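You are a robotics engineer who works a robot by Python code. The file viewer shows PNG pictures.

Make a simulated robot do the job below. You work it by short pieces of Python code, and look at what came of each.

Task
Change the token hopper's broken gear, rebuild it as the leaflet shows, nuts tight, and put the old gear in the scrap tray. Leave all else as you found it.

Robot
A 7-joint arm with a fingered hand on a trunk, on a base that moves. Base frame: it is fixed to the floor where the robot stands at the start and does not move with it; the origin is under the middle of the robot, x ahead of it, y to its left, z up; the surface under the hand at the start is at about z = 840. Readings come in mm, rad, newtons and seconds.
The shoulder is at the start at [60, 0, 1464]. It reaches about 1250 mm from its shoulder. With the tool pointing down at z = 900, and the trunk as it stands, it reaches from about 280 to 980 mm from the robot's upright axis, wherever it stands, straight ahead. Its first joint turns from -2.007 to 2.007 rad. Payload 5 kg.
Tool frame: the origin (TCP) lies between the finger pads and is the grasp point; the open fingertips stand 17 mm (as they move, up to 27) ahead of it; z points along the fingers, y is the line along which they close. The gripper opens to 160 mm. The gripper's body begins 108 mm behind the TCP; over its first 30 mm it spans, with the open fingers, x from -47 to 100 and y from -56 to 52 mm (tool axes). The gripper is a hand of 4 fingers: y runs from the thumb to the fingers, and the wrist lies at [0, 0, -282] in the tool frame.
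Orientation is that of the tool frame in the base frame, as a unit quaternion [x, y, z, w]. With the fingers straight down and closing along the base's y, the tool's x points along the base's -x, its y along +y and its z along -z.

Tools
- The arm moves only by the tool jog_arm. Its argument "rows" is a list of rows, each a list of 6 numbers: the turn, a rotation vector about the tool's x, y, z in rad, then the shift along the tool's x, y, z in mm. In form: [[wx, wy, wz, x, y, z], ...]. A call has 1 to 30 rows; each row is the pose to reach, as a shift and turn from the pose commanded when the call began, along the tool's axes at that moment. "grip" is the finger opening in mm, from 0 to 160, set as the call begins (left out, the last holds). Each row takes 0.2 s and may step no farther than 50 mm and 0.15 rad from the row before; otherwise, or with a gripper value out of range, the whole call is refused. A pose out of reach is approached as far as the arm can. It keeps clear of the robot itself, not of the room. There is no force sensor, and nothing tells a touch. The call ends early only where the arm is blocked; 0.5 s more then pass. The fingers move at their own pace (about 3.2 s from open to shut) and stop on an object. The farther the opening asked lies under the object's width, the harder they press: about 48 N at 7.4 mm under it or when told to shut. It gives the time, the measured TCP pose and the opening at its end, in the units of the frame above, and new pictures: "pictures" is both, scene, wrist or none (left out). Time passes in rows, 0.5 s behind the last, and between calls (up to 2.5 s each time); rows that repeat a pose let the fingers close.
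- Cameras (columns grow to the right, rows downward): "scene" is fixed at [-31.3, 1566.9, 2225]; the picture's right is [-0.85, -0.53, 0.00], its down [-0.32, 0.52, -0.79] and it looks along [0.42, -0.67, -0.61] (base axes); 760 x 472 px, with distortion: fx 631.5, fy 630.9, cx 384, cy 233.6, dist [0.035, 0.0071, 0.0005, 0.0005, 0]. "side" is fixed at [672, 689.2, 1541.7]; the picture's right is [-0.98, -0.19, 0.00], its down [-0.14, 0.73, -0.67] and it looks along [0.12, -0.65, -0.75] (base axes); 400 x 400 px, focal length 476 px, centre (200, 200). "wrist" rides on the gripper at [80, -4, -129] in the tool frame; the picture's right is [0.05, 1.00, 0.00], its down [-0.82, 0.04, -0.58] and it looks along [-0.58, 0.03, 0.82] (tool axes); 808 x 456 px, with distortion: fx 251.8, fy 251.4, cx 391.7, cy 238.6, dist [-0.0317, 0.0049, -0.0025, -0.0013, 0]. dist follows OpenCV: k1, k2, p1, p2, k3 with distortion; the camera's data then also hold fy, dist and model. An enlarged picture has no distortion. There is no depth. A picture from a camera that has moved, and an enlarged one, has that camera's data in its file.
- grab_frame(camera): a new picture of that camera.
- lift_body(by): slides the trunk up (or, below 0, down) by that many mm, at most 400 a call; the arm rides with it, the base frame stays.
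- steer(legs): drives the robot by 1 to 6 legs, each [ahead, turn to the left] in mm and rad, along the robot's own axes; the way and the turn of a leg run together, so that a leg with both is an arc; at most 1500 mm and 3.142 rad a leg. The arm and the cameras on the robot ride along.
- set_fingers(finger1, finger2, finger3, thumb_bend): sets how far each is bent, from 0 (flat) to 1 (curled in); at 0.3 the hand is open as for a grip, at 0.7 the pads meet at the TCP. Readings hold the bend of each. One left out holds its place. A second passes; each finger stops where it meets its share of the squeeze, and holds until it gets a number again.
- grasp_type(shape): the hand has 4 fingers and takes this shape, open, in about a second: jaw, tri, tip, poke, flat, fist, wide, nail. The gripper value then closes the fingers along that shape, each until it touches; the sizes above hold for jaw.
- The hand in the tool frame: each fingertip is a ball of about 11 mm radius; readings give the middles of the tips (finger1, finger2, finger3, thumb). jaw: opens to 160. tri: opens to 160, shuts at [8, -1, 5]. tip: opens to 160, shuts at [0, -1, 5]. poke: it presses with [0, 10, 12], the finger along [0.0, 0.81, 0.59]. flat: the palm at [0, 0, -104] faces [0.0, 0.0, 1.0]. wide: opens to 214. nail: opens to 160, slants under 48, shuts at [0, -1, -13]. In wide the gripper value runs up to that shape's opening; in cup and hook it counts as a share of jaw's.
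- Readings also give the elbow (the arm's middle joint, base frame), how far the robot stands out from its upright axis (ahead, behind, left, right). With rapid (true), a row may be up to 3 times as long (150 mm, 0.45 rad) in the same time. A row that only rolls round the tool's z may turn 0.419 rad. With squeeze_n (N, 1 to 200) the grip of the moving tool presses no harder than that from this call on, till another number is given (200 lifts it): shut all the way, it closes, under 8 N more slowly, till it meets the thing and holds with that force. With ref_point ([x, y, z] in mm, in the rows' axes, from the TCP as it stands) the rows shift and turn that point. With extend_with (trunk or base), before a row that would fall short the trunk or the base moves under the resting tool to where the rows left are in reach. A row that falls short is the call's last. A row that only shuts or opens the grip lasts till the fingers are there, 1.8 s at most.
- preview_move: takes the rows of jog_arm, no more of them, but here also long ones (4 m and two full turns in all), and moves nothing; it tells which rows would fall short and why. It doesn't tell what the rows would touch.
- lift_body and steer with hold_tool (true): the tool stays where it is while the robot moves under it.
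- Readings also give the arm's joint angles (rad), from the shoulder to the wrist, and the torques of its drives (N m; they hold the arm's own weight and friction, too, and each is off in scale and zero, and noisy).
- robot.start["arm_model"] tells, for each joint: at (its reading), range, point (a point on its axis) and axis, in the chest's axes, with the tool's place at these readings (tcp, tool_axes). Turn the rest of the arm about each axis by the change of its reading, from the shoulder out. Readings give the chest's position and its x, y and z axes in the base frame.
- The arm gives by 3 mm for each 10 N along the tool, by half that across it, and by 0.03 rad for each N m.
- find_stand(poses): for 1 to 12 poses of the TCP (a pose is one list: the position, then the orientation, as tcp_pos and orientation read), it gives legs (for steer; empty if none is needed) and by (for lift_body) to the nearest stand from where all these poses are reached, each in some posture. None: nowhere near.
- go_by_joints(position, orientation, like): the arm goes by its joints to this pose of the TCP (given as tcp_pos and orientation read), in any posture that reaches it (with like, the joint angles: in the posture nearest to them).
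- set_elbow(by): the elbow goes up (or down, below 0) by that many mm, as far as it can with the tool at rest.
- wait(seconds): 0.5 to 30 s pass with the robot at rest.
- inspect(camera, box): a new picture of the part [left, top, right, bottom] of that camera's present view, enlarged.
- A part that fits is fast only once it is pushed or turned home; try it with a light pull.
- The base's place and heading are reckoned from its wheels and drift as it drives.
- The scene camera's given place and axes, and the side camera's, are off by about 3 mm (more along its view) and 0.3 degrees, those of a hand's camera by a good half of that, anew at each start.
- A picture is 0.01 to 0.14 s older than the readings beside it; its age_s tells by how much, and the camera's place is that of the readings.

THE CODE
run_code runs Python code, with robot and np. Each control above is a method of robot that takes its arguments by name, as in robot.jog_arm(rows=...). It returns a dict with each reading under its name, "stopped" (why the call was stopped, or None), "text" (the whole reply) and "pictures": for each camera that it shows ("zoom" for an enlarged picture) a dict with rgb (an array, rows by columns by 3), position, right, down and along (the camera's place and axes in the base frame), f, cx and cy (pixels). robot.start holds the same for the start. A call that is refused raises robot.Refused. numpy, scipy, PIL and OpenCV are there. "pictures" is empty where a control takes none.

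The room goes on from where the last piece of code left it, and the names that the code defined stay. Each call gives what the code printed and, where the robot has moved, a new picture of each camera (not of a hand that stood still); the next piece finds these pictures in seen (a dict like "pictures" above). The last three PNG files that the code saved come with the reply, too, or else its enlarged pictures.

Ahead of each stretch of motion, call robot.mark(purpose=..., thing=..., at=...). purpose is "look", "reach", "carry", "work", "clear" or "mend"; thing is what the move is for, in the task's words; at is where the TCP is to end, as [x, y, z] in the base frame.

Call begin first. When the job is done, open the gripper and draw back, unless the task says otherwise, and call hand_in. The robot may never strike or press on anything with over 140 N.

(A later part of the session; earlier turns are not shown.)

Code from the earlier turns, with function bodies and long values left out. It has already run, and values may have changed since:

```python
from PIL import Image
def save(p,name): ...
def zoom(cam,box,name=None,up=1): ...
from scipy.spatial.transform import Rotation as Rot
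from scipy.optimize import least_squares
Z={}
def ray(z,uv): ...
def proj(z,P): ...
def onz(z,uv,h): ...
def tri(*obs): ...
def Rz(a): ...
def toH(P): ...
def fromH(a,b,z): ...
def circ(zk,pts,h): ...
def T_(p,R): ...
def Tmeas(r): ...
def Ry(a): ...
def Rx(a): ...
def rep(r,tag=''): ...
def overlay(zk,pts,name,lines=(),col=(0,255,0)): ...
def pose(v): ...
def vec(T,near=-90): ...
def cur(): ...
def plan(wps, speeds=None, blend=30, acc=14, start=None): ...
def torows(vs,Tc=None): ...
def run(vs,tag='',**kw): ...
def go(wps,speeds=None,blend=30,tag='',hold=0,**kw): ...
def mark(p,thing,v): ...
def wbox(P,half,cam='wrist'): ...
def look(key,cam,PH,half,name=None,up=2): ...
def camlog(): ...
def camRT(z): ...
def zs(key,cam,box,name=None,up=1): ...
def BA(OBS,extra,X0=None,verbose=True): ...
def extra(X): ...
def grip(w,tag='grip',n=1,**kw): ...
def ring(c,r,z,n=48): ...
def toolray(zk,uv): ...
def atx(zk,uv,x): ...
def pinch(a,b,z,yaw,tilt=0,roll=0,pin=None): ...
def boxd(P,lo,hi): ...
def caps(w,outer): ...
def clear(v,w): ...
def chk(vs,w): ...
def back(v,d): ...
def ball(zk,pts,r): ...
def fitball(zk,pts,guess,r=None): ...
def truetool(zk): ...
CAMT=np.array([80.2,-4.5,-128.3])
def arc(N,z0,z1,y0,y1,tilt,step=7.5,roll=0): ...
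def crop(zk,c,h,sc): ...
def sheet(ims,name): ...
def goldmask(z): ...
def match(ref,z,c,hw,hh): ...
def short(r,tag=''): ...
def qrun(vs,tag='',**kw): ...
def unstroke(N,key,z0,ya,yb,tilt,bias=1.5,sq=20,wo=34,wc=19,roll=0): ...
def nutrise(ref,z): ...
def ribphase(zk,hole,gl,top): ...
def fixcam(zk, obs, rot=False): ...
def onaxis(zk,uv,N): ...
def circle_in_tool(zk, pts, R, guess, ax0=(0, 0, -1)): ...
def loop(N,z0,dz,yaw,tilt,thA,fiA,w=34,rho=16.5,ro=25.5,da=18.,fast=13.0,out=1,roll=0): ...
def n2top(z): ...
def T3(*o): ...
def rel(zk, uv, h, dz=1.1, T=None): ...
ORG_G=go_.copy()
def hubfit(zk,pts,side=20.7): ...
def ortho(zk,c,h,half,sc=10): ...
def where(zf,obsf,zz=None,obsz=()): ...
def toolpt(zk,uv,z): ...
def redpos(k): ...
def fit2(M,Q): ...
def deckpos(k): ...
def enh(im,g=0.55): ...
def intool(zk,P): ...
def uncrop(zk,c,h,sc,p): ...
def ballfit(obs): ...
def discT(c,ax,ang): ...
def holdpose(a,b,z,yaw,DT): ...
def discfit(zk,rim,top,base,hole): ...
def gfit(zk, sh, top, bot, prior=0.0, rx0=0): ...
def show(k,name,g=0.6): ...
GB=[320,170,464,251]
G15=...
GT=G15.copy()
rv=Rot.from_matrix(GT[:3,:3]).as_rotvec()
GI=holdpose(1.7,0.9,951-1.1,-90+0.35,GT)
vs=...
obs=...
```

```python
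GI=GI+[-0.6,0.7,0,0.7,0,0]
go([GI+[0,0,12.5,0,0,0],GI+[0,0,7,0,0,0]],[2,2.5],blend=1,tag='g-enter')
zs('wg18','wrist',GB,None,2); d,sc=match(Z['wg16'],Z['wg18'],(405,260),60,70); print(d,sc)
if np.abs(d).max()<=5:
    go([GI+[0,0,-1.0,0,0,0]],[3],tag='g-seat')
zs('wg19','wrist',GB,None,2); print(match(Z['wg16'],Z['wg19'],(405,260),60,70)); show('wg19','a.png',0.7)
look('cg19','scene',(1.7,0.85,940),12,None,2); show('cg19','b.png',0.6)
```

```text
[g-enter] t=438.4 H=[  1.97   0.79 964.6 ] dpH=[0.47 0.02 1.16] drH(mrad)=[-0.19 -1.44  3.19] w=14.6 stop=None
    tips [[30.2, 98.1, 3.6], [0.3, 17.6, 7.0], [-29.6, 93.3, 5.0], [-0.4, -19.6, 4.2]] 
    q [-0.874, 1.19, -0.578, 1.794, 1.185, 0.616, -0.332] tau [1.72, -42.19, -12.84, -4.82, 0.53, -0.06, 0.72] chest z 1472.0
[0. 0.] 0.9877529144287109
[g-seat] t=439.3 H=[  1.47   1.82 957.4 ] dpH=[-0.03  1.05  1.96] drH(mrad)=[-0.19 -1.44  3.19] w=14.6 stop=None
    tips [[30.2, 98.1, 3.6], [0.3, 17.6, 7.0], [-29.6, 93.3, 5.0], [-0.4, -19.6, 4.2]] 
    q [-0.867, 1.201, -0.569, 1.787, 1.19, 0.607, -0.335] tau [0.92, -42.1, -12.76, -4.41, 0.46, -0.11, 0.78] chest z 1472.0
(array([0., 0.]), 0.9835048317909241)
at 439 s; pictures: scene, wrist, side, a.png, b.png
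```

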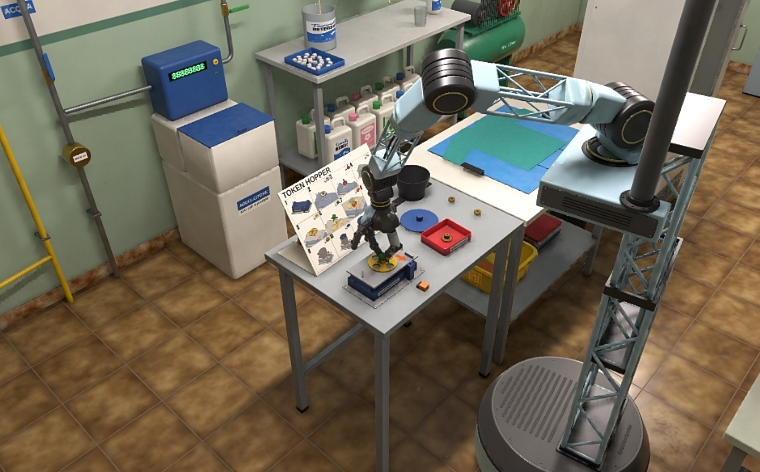

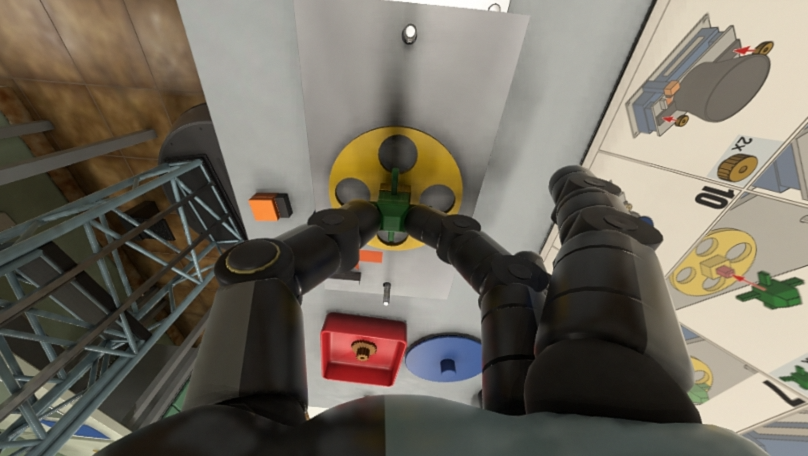

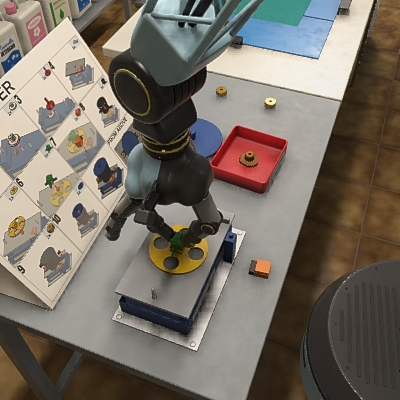

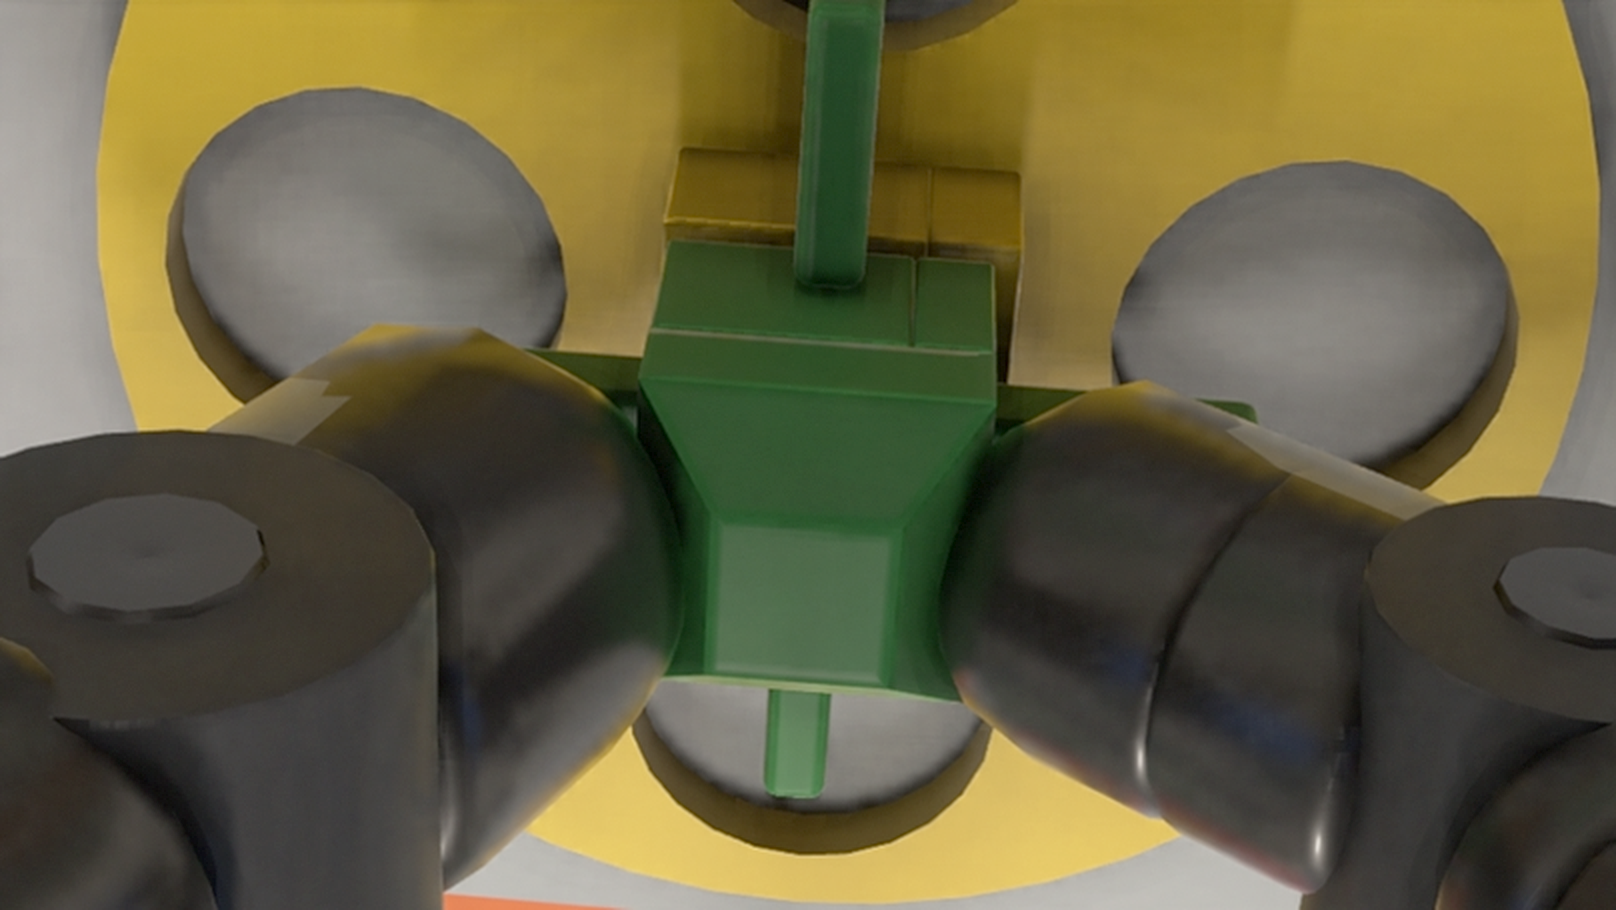

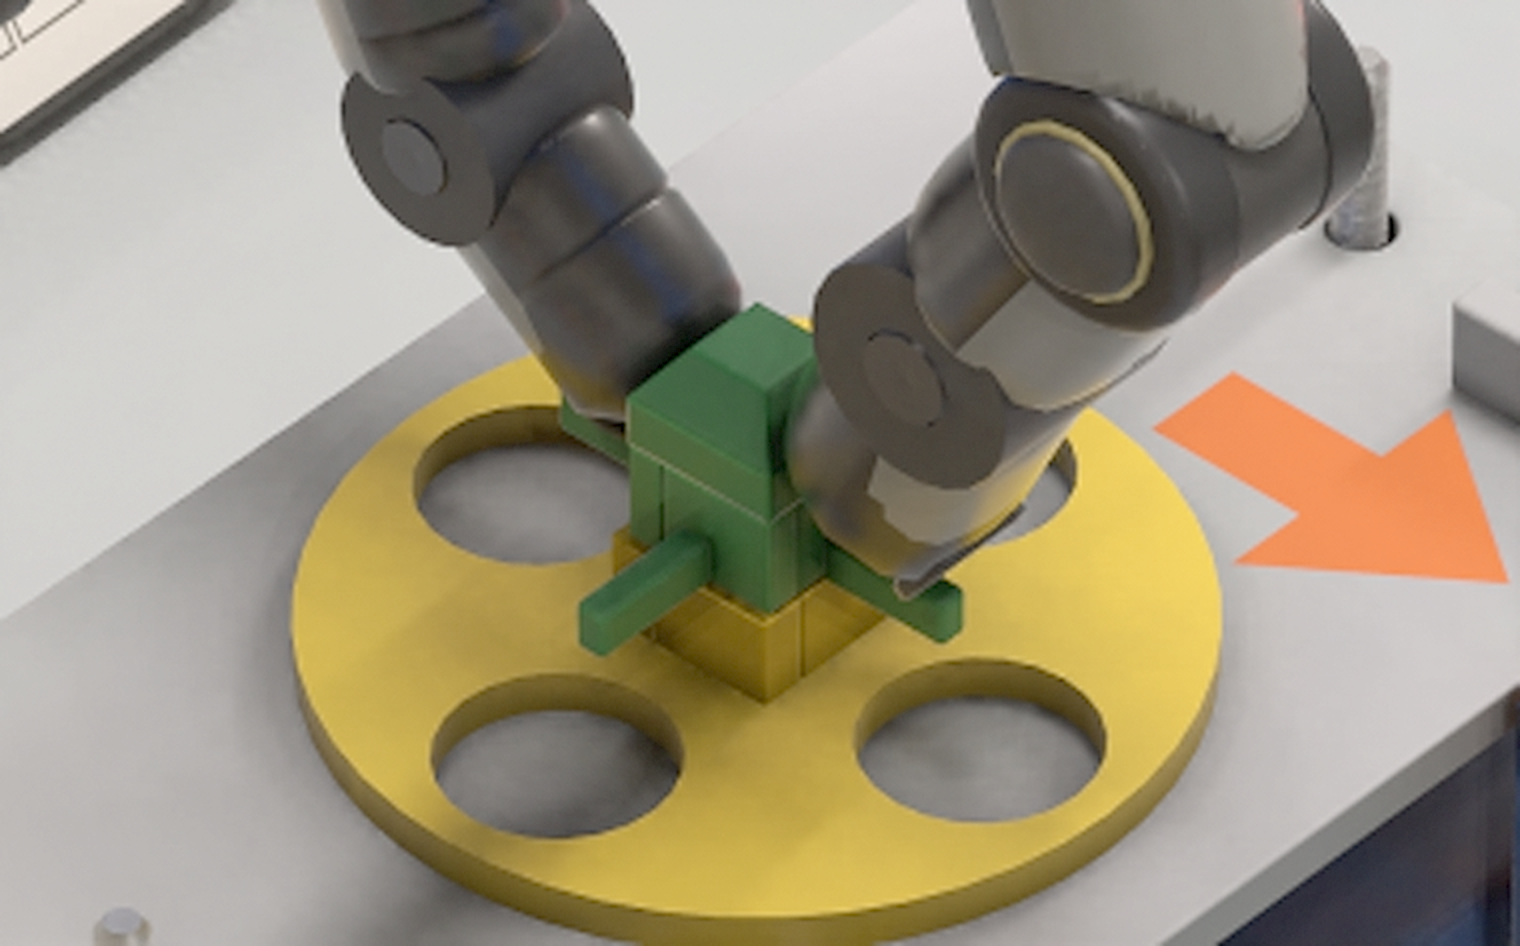

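```python
look('co6','scene',(-130,-50,862),12,None,2); show('co6','a.png',0.8)
look('wo6','wrist',(-130,-50,862),25,None,2); show('wo6','b.png',0.8)
print([k for k in Z if 'o' in k], ORG_G)
ims=[Image.fromarray(np.asarray(Z[k]['rgb']).astype(np.uint8)) for k in ('wo2','wo3')]
sheet(ims,'c.png')
```

```text
['w7o', 'wo1', 'wo1f', 'wo2', 'wo3', 'sco', 'wo4', 'wo5', 'co6', 'wo6'] [ -68.75  -53.74  932.5  -180.      0.      0.  ]
at 439 s; pictures: a.png, b.png, c.png
```

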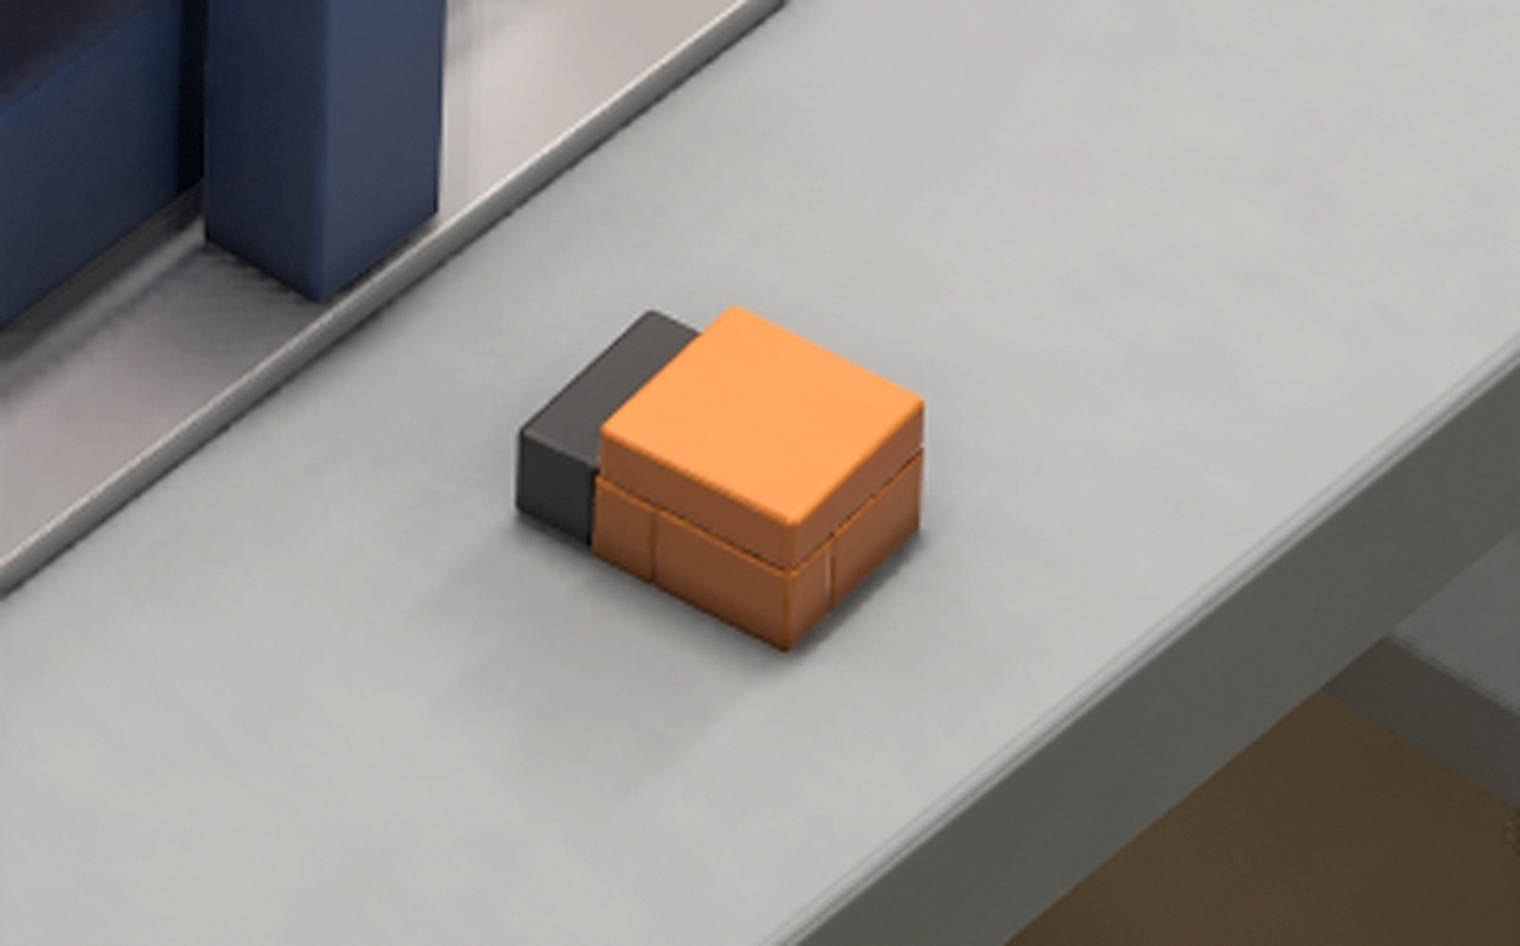

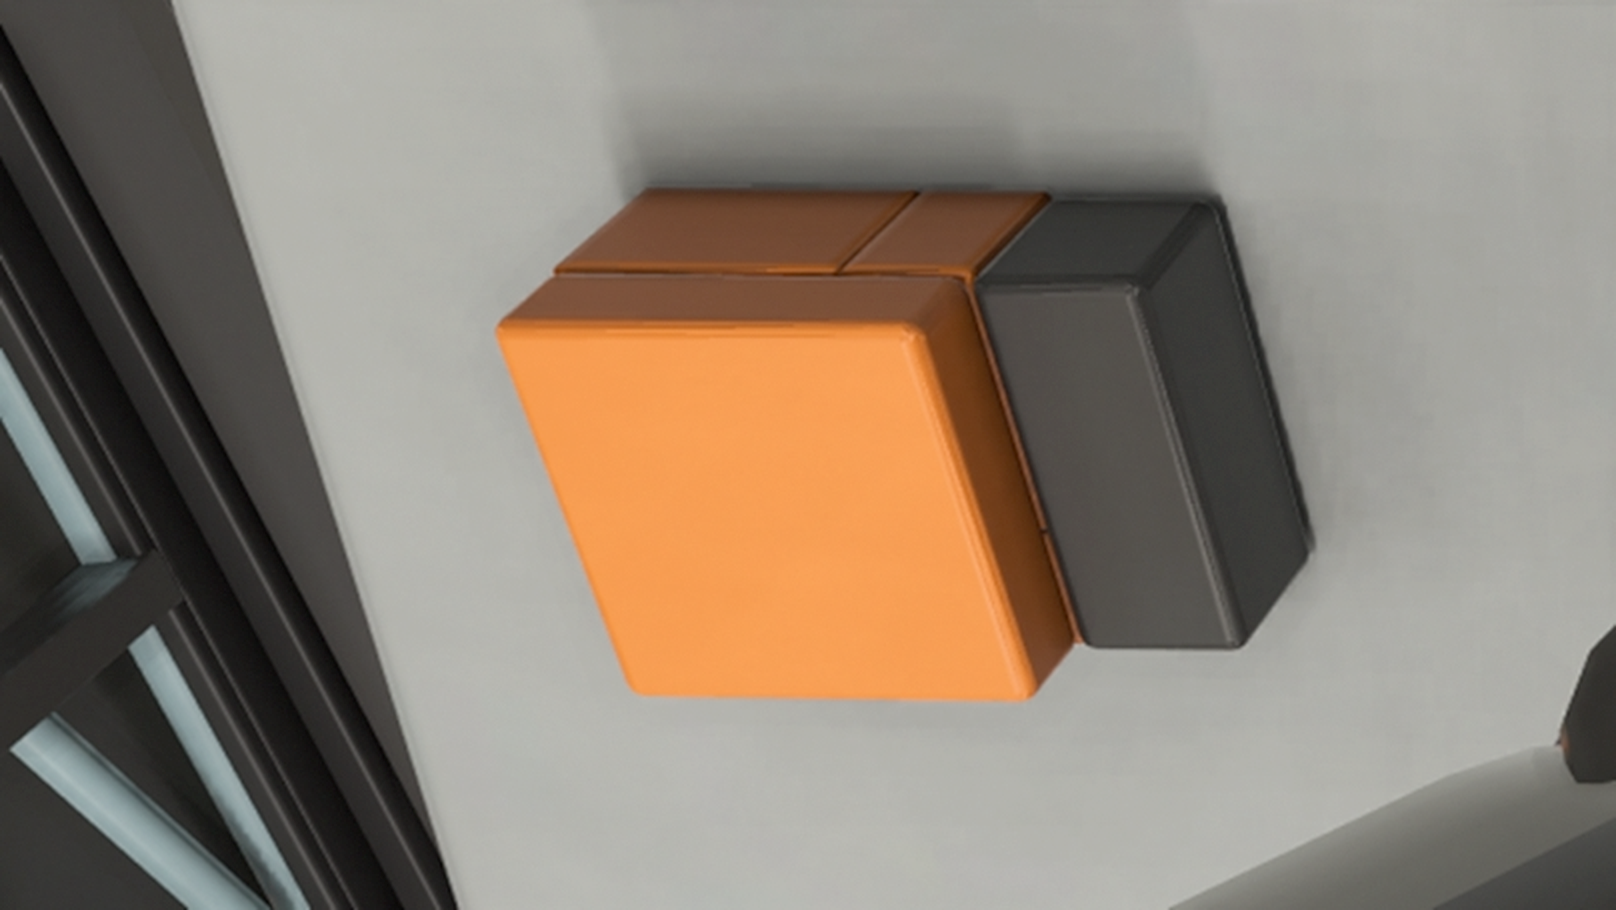

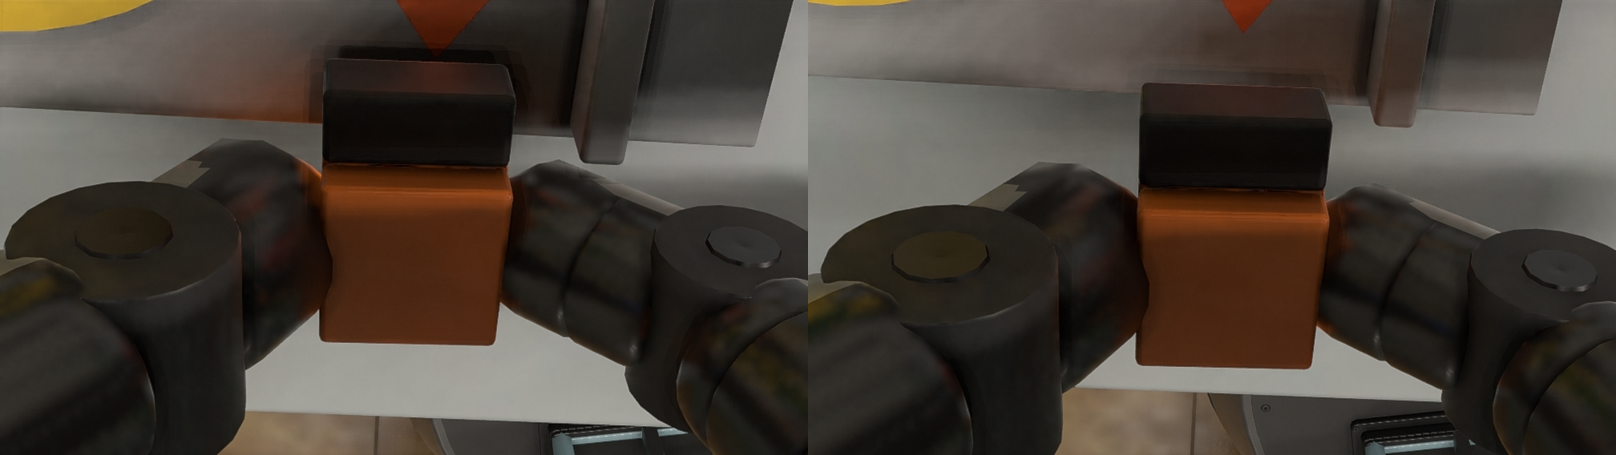

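```python
cs=[(602,428),(794,523),(926,401),(737,304)]; ws=[(918,330),(496,324),(634,695),(1030,702)]
P=np.array([T3(('co6',c),('wo6',w))[0] for c,w in zip(cs,ws)]); print(P,P.mean(0))
for k,pts in (('co6',cs),('wo6',ws)):
    P=np.array([toH(onz(k,p,868.2)) for p in pts]); e=P[0]-P[1]+P[3]-P[2]; f=P[0]-P[3]+P[1]-P[2]
    print(k,P.mean(0).round(2),np.degrees(np.arctan2(e[1],e[0])).round(1),(np.degrees(np.arctan2(f[1],f[0]))-90).round(1),np.linalg.norm(e)/2,np.linalg.norm(f)/2)
look('cpeg','scene',(-68.5,-54.3,922),8,None,2); show('cpeg','a.png',0.7)
look('speg','side',(-68.5,-54.3,922),34,None,2); show('speg','b.png',0.7)
```

```text
[[-118.7  -37.9  869. ]
 [-142.1  -39.9  869.1]
 [-140.1  -63.3  868.8]
 [-116.9  -61.3  869.1]] [-129.45  -50.6   869.  ]
co6 [-128.81  -51.87  868.2 ] 4.6 4.6 23.4358479337667 23.356965271014662
wo6 [-129.69  -50.56  868.2 ] 4.7 4.5 23.37428322659216 23.530884978187288
at 439 s; pictures: a.png, b.png
```

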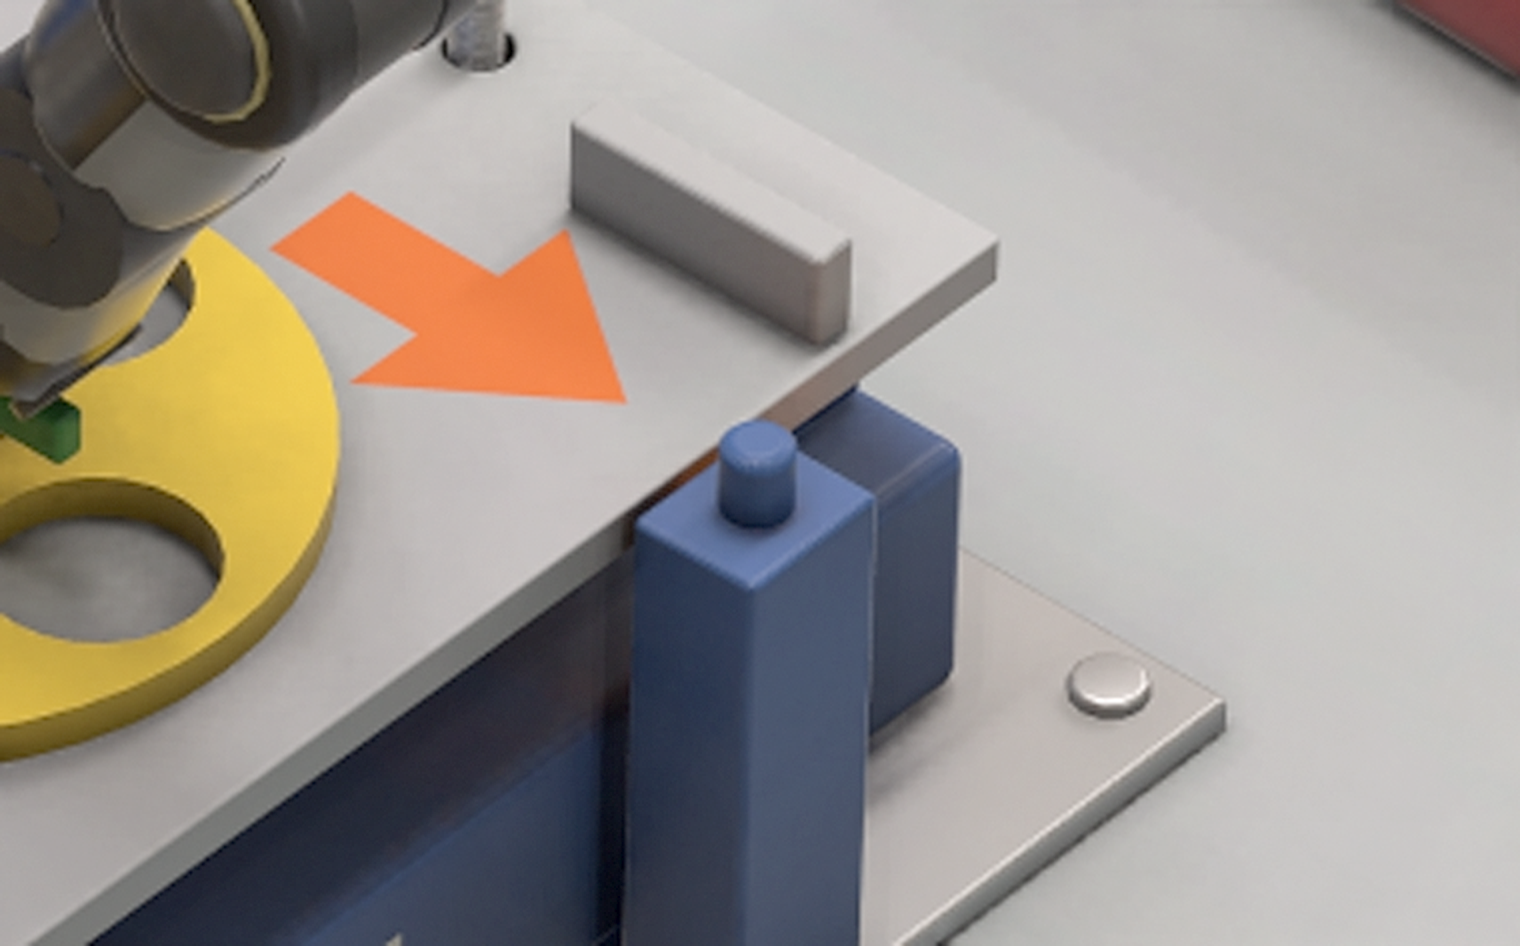

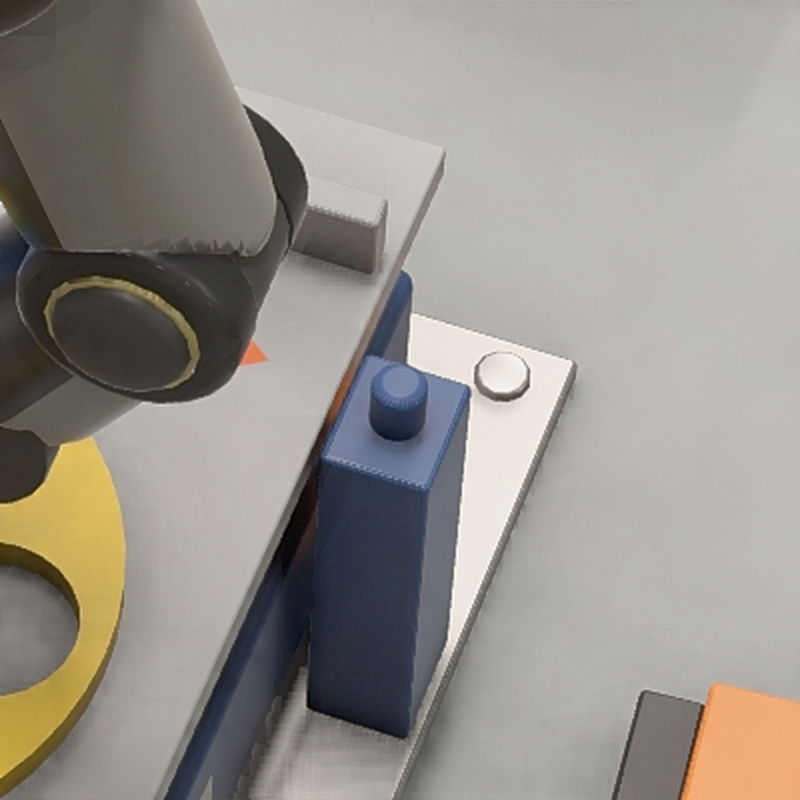

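```python
print('peg',T3(('cpeg',(758,437)),('speg',(399,381))))
for c,s in zip([(750,588),(637,523),(876,497)],[(428,491),(323,459),(470,386)]): print(T3(('cpeg',c),('speg',s)))
OG=np.array([-130.3,-51.7,867.4,-175.4,0,-1.5])
c=cur(); c1=c+[0,0,1.5,0,0,0]
vs=plan([c1+[0,0,34,0,0,0],(-100,-40,985,-160,0,-1),OG+[0,0,70,0,0,0],OG+[0,0,12,0,0,0],OG],[18,42,40,28,7],blend=[14,35,30,6],start=c1)
chk(vs,38)
print(robot.preview_move(rows=torows(vs))['text'][:300])
mark('clear','green stirrer',c1+[0,0,34,0,0,0])
run([c+[0,0,0.5,0,0,0],c+[0,0,1,0,0,0],c1],'g-release',grip=30)
run(vs[:3],'g-clear')
mark('reach','orange block',OG)
run(vs[3:],'o-down',grip=36)
zs('wo7','wrist',GB,None,2); show('wo7','a.png',0.8)
look('cg20','scene',(1.7,0.85,940),14,None,2); show('cg20','b.png',0.8)
```

```text
peg (array([-68.3, -53.9, 926.9]), np.float64(0.1))
(array([-76.5, -43.6, 918.2]), np.float64(0.0))
(array([-61. , -44.1, 917.6]), np.float64(0.1))
(array([-75.9, -63.8, 917.2]), np.float64(0.1))
18 rows; clearance bowl,deck,orange,rib,leaflet,table,boxes [1009.    27.3   28.7   35.3   90.     1.1   30.2] [ 0 17 12 17  0 17  6]
every row is in reach
fingertips at the last pose, as now bent (base frame): [[673.0, 128.0, 867.0], [652.0, 212.0, 863.0], [614.0, 139.0, 866.0], [656.0, 248.0, 864.0]]
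[g-release] t=441.4 H=[  2.62  -0.51 958.4 ] dpH=[ 1.13 -1.28  1.46] drH(mrad)=[-0.19 -1.44  3.19] w=30.9 stop=None
    tips [[30.0, 118.2, -9.7], [0.6, 26.3, 6.4], [-30.2, 123.4, -15.4], [-0.3, -28.9, 4.0]] 
    q [-0.867, 1.199, -0.571, 1.789, 1.189, 0.609, -0.333] tau [1.49, -42.18, -12.92, -4.51, 0.45, 0.01, 0.75] chest z 1472.0
[g-clear] t=442.5 H=[ -7.67  -2.05 992.7 ] dpH=[-0.63  0.61  2.26] drH(mrad)=[ 3.74 -3.92 -0.51] w=30.9 stop=None
    tips [[31.0, 125.3, -15.4], [0.6, 26.3, 6.4], [-30.2, 123.4, -15.4], [-0.3, -28.9, 4.0]] 
    q [-0.904, 1.138, -0.609, 1.852, 1.199, 0.63, -0.25] tau [0.95, -40.41, -13.7, -5.31, 0.41, -0.02, 0.76] chest z 1470.1
[o-down] t=445.9 H=[-131.06  -51.29  868.4 ] dpH=[-0.76  0.41  1.  ] drH(mrad)=[-0.48  4.54 -3.17] w=35.8 stop=None
    tips [[31.0, 125.3, -15.4], [0.2, 27.9, 6.6], [-30.2, 123.4, -15.4], [-0.6, -30.8, 3.8]] 
    q [-0.995, 1.309, -0.492, 2.032, 1.841, 0.48, 0.649] tau [1.07, -37.57, -11.73, 1.46, 0.42, -0.21, 0.77] chest z 1469.2
at 446 s; pictures: scene, wrist, side, a.png, b.png
```

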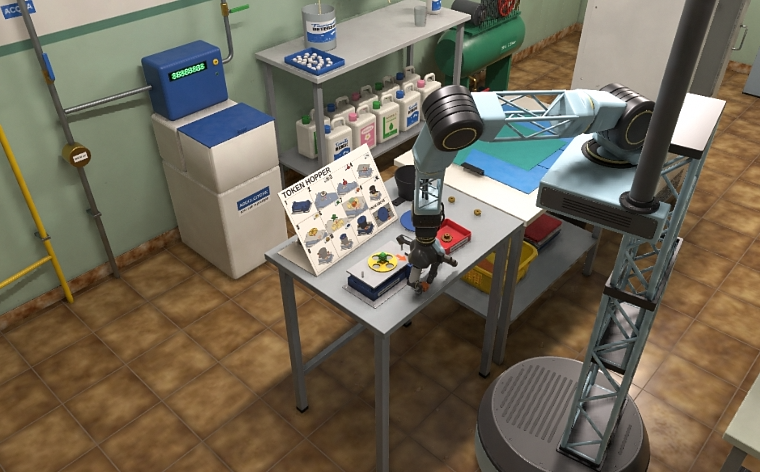

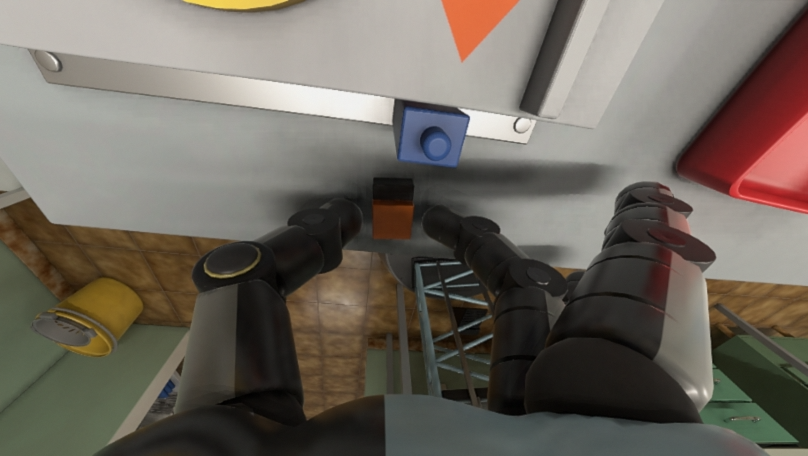

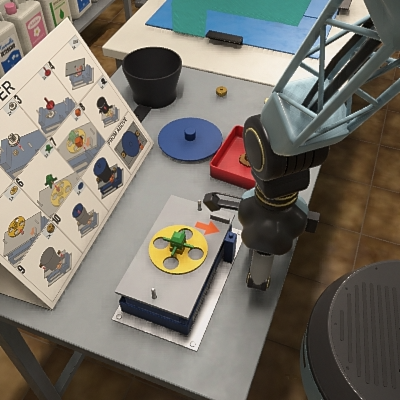

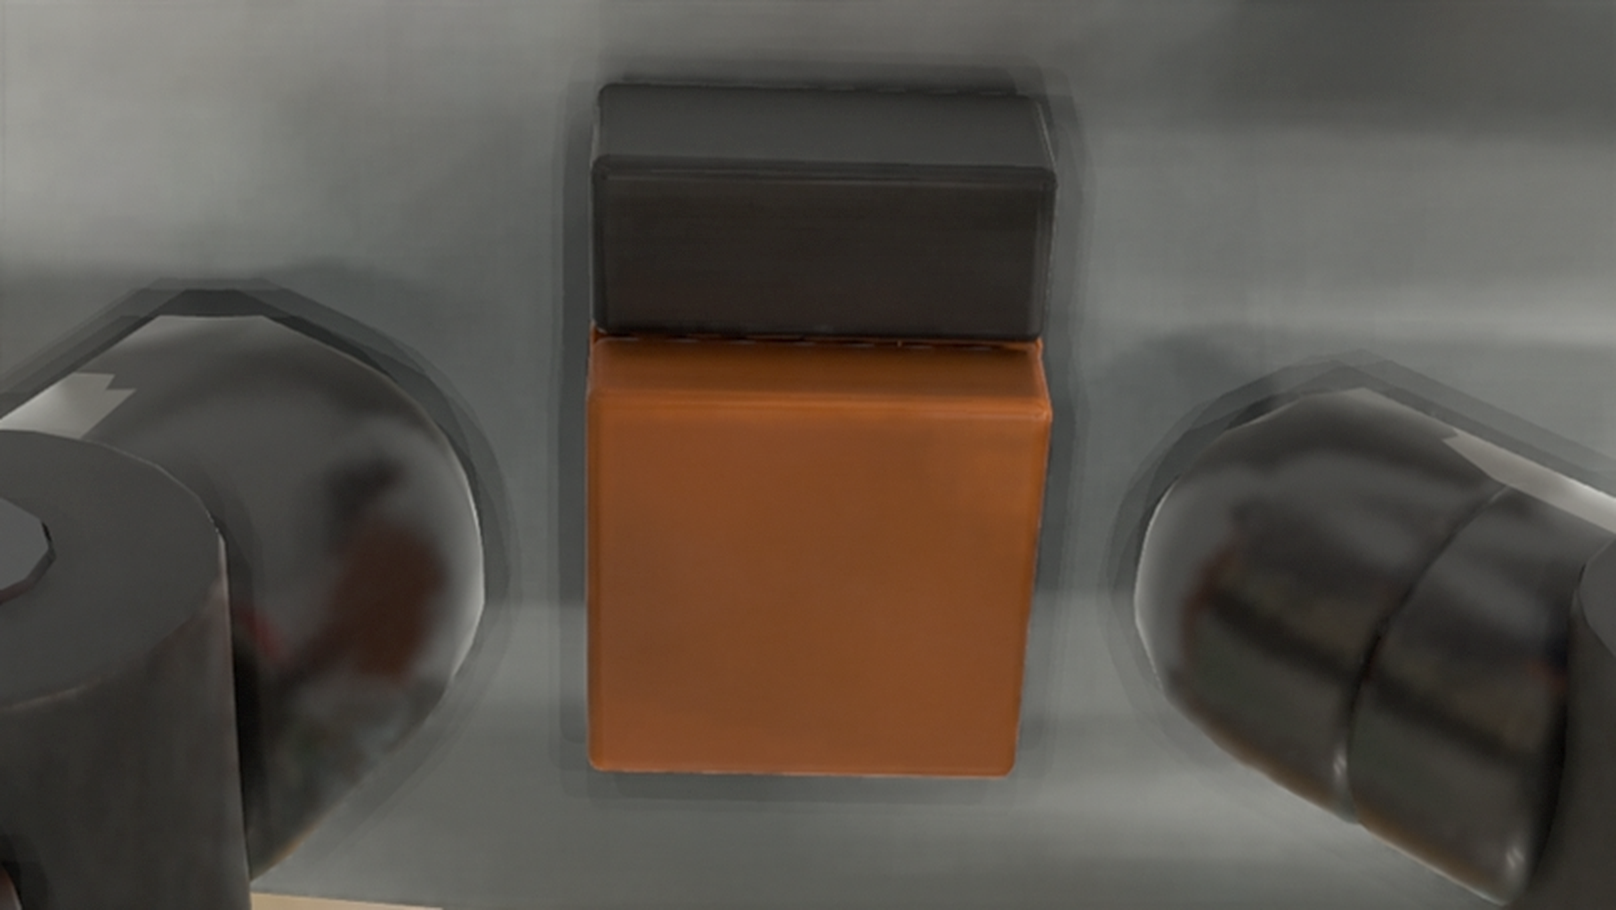

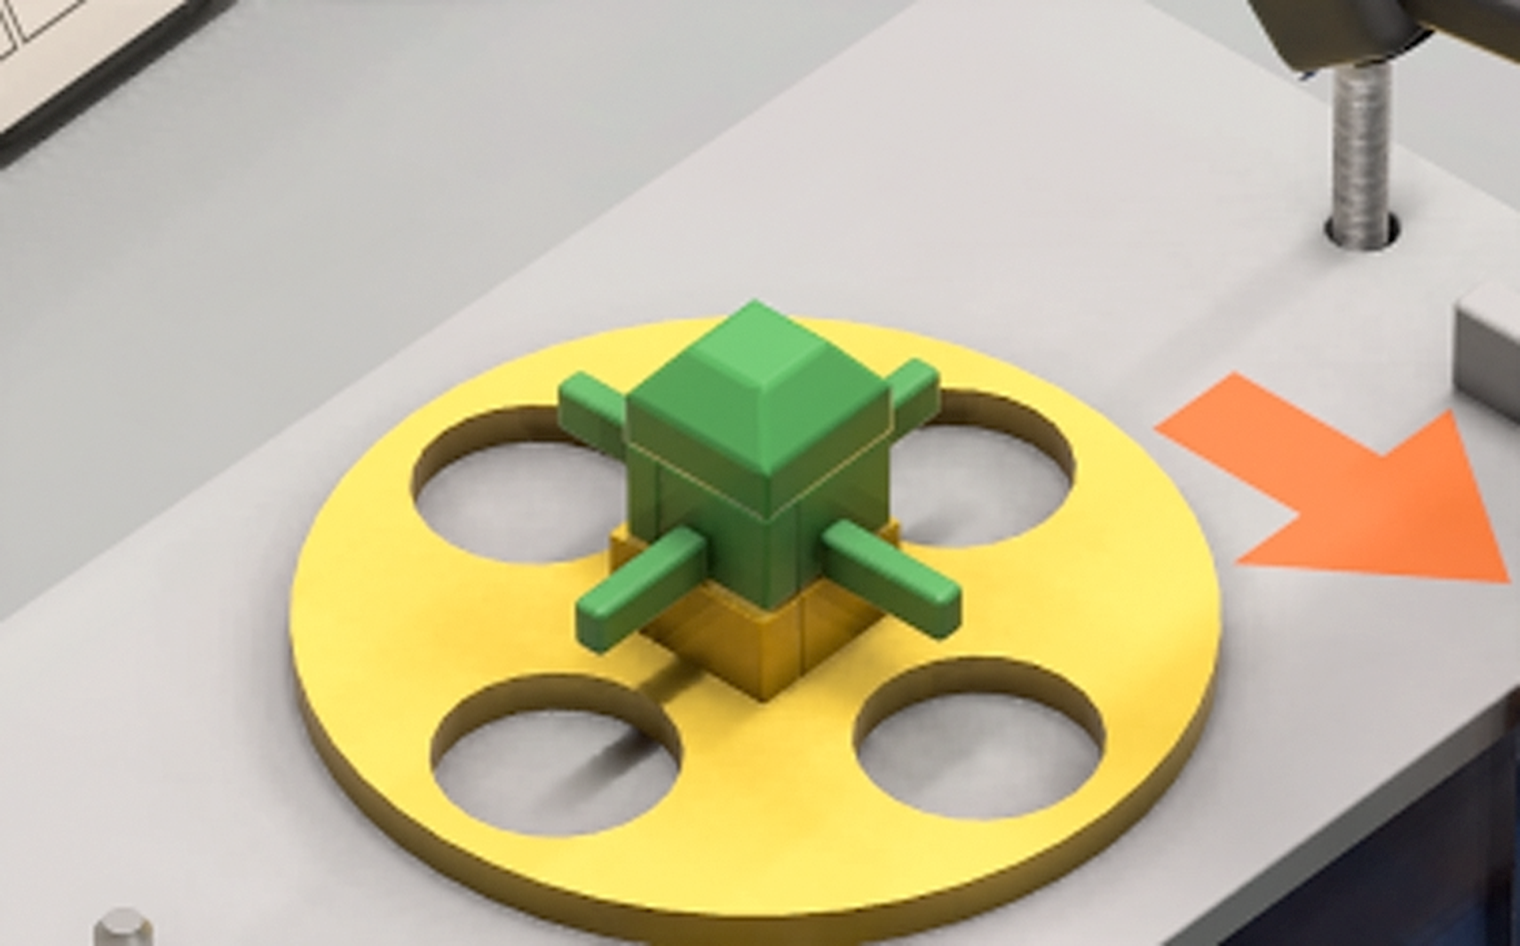

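```python
def ofit(zk,top,tong=(),prior=0):
    sq=np.array([[1,-1],[1,1],[-1,1],[-1,-1]])*11.75
    M=np.c_[sq,np.zeros(4)]
    D=np.array([toolray(zk,p)[1] for p in list(top)]); D/=np.linalg.norm(D,axis=1)[:,None]
    def res(x):
        R=Rot.from_rotvec(x[3:]).as_matrix(); P=x[:3]+M@R.T-CAMT
        return np.r_[np.cross(P,D).ravel(),(x[3]-np.radians(1.5))*prior,x[4]*prior]
    s=least_squares(res,np.r_[0,0,0,0,0,0.]); print(zk,np.round(s.x[:3],2),np.round(np.degrees(s.x[3:]),1),np.abs(s.fun).max().round(2))
    return T_(s.x[:3],Rot.from_rotvec(s.x[3:]).as_matrix())
O7=ofit('wo7',[(586,392),(1053,404),(1016,778),(588,772)],prior=10)
print([toolpt('wo7',p,-0.2).round(2) for p in [(586,392),(1053,404),(1016,778),(588,772)]])
run([OG]*6,'o-pinch',grip=0,squeeze_n=13)
zs('wo8','wrist',GB,None,2)
OI=np.array([-68.4-1.0,-53.95-0.2,934.2,-180,0,-1.5])
mark('carry','orange block',OI)
vs=plan([OG+[0,0,88,0,0,0],OI+[-10,0,21,0,0,0],OI+[0,0,19,0,0,0],OI+[0,0,13.5,0,0,0]],[24,22,10,5],blend=[25,6,3],acc=8)
chk(vs,24)
run(vs,'o-carry')
zs('wo9','wrist',GB,None,2); print(match(Z['wo7'],Z['wo8'],(408,220),100,150),match(Z['wo8'],Z['wo9'],(408,220),100,150)); show('wo9','a.png',0.7)
look('co9','scene',(-68.4,-54,930),9,None,2); show('co9','b.png',0.6)
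look('so9','side',(-68.4,-54,930),34,None,2); show('so9','c.png',0.6)
```

```text
wo7 [ 2.52  0.02 -1.51] [ 1.4  0.6 -0.8] 0.1
[array([ 13.2, -12. ,  -0.2]), array([13.73, 11.76, -0.2 ]), array([-9.61, 12.1 , -0.2 ]), array([-10.42, -11.72,  -0.2 ])]
[o-pinch] t=448.3 H=[-131.06  -51.29  868.1 ] dpH=[-0.76  0.41  0.7 ] drH(mrad)=[-2.19  2.26 -5.14] w=21.4 stop=None
    tips [[30.5, 96.3, 2.9], [0.6, 19.7, 6.7], [-30.1, 95.1, 3.9], [0.3, -22.4, 2.7]] 
    q [-0.997, 1.309, -0.492, 2.03, 1.84, 0.478, 0.651] tau [1.29, -38.14, -11.44, 0.98, 0.37, -0.19, 0.76] chest z 1469.1
9 rows; clearance bowl,deck,orange,rib,leaflet,table,boxes [1009.    17.6    5.4    8.7  216.     8.7   30.7] [0 8 8 8 8 0 8]
[o-carry] t=450.5 H=[-68.24 -53.02 948.2 ] dpH=[1.16 1.13 0.5 ] drH(mrad)=[-2.06  1.38  1.05] w=21.4 stop=None
    tips [[29.8, 95.1, 5.4], [0.6, 19.7, 6.7], [-29.9, 94.6, 4.8], [0.3, -22.4, 2.7]] 
    q [-0.956, 1.189, -0.585, 2.019, 1.518, 0.522, 0.942] tau [0.94, -38.56, -12.51, -1.08, 0.39, -0.22, 0.75] chest z 1473.2
(array([-4.,  3.]), 0.9638875126838684) (array([ 0., -2.]), 0.9387518763542175)
at 450 s; pictures: scene, wrist, side, a.png, b.png, c.png
```

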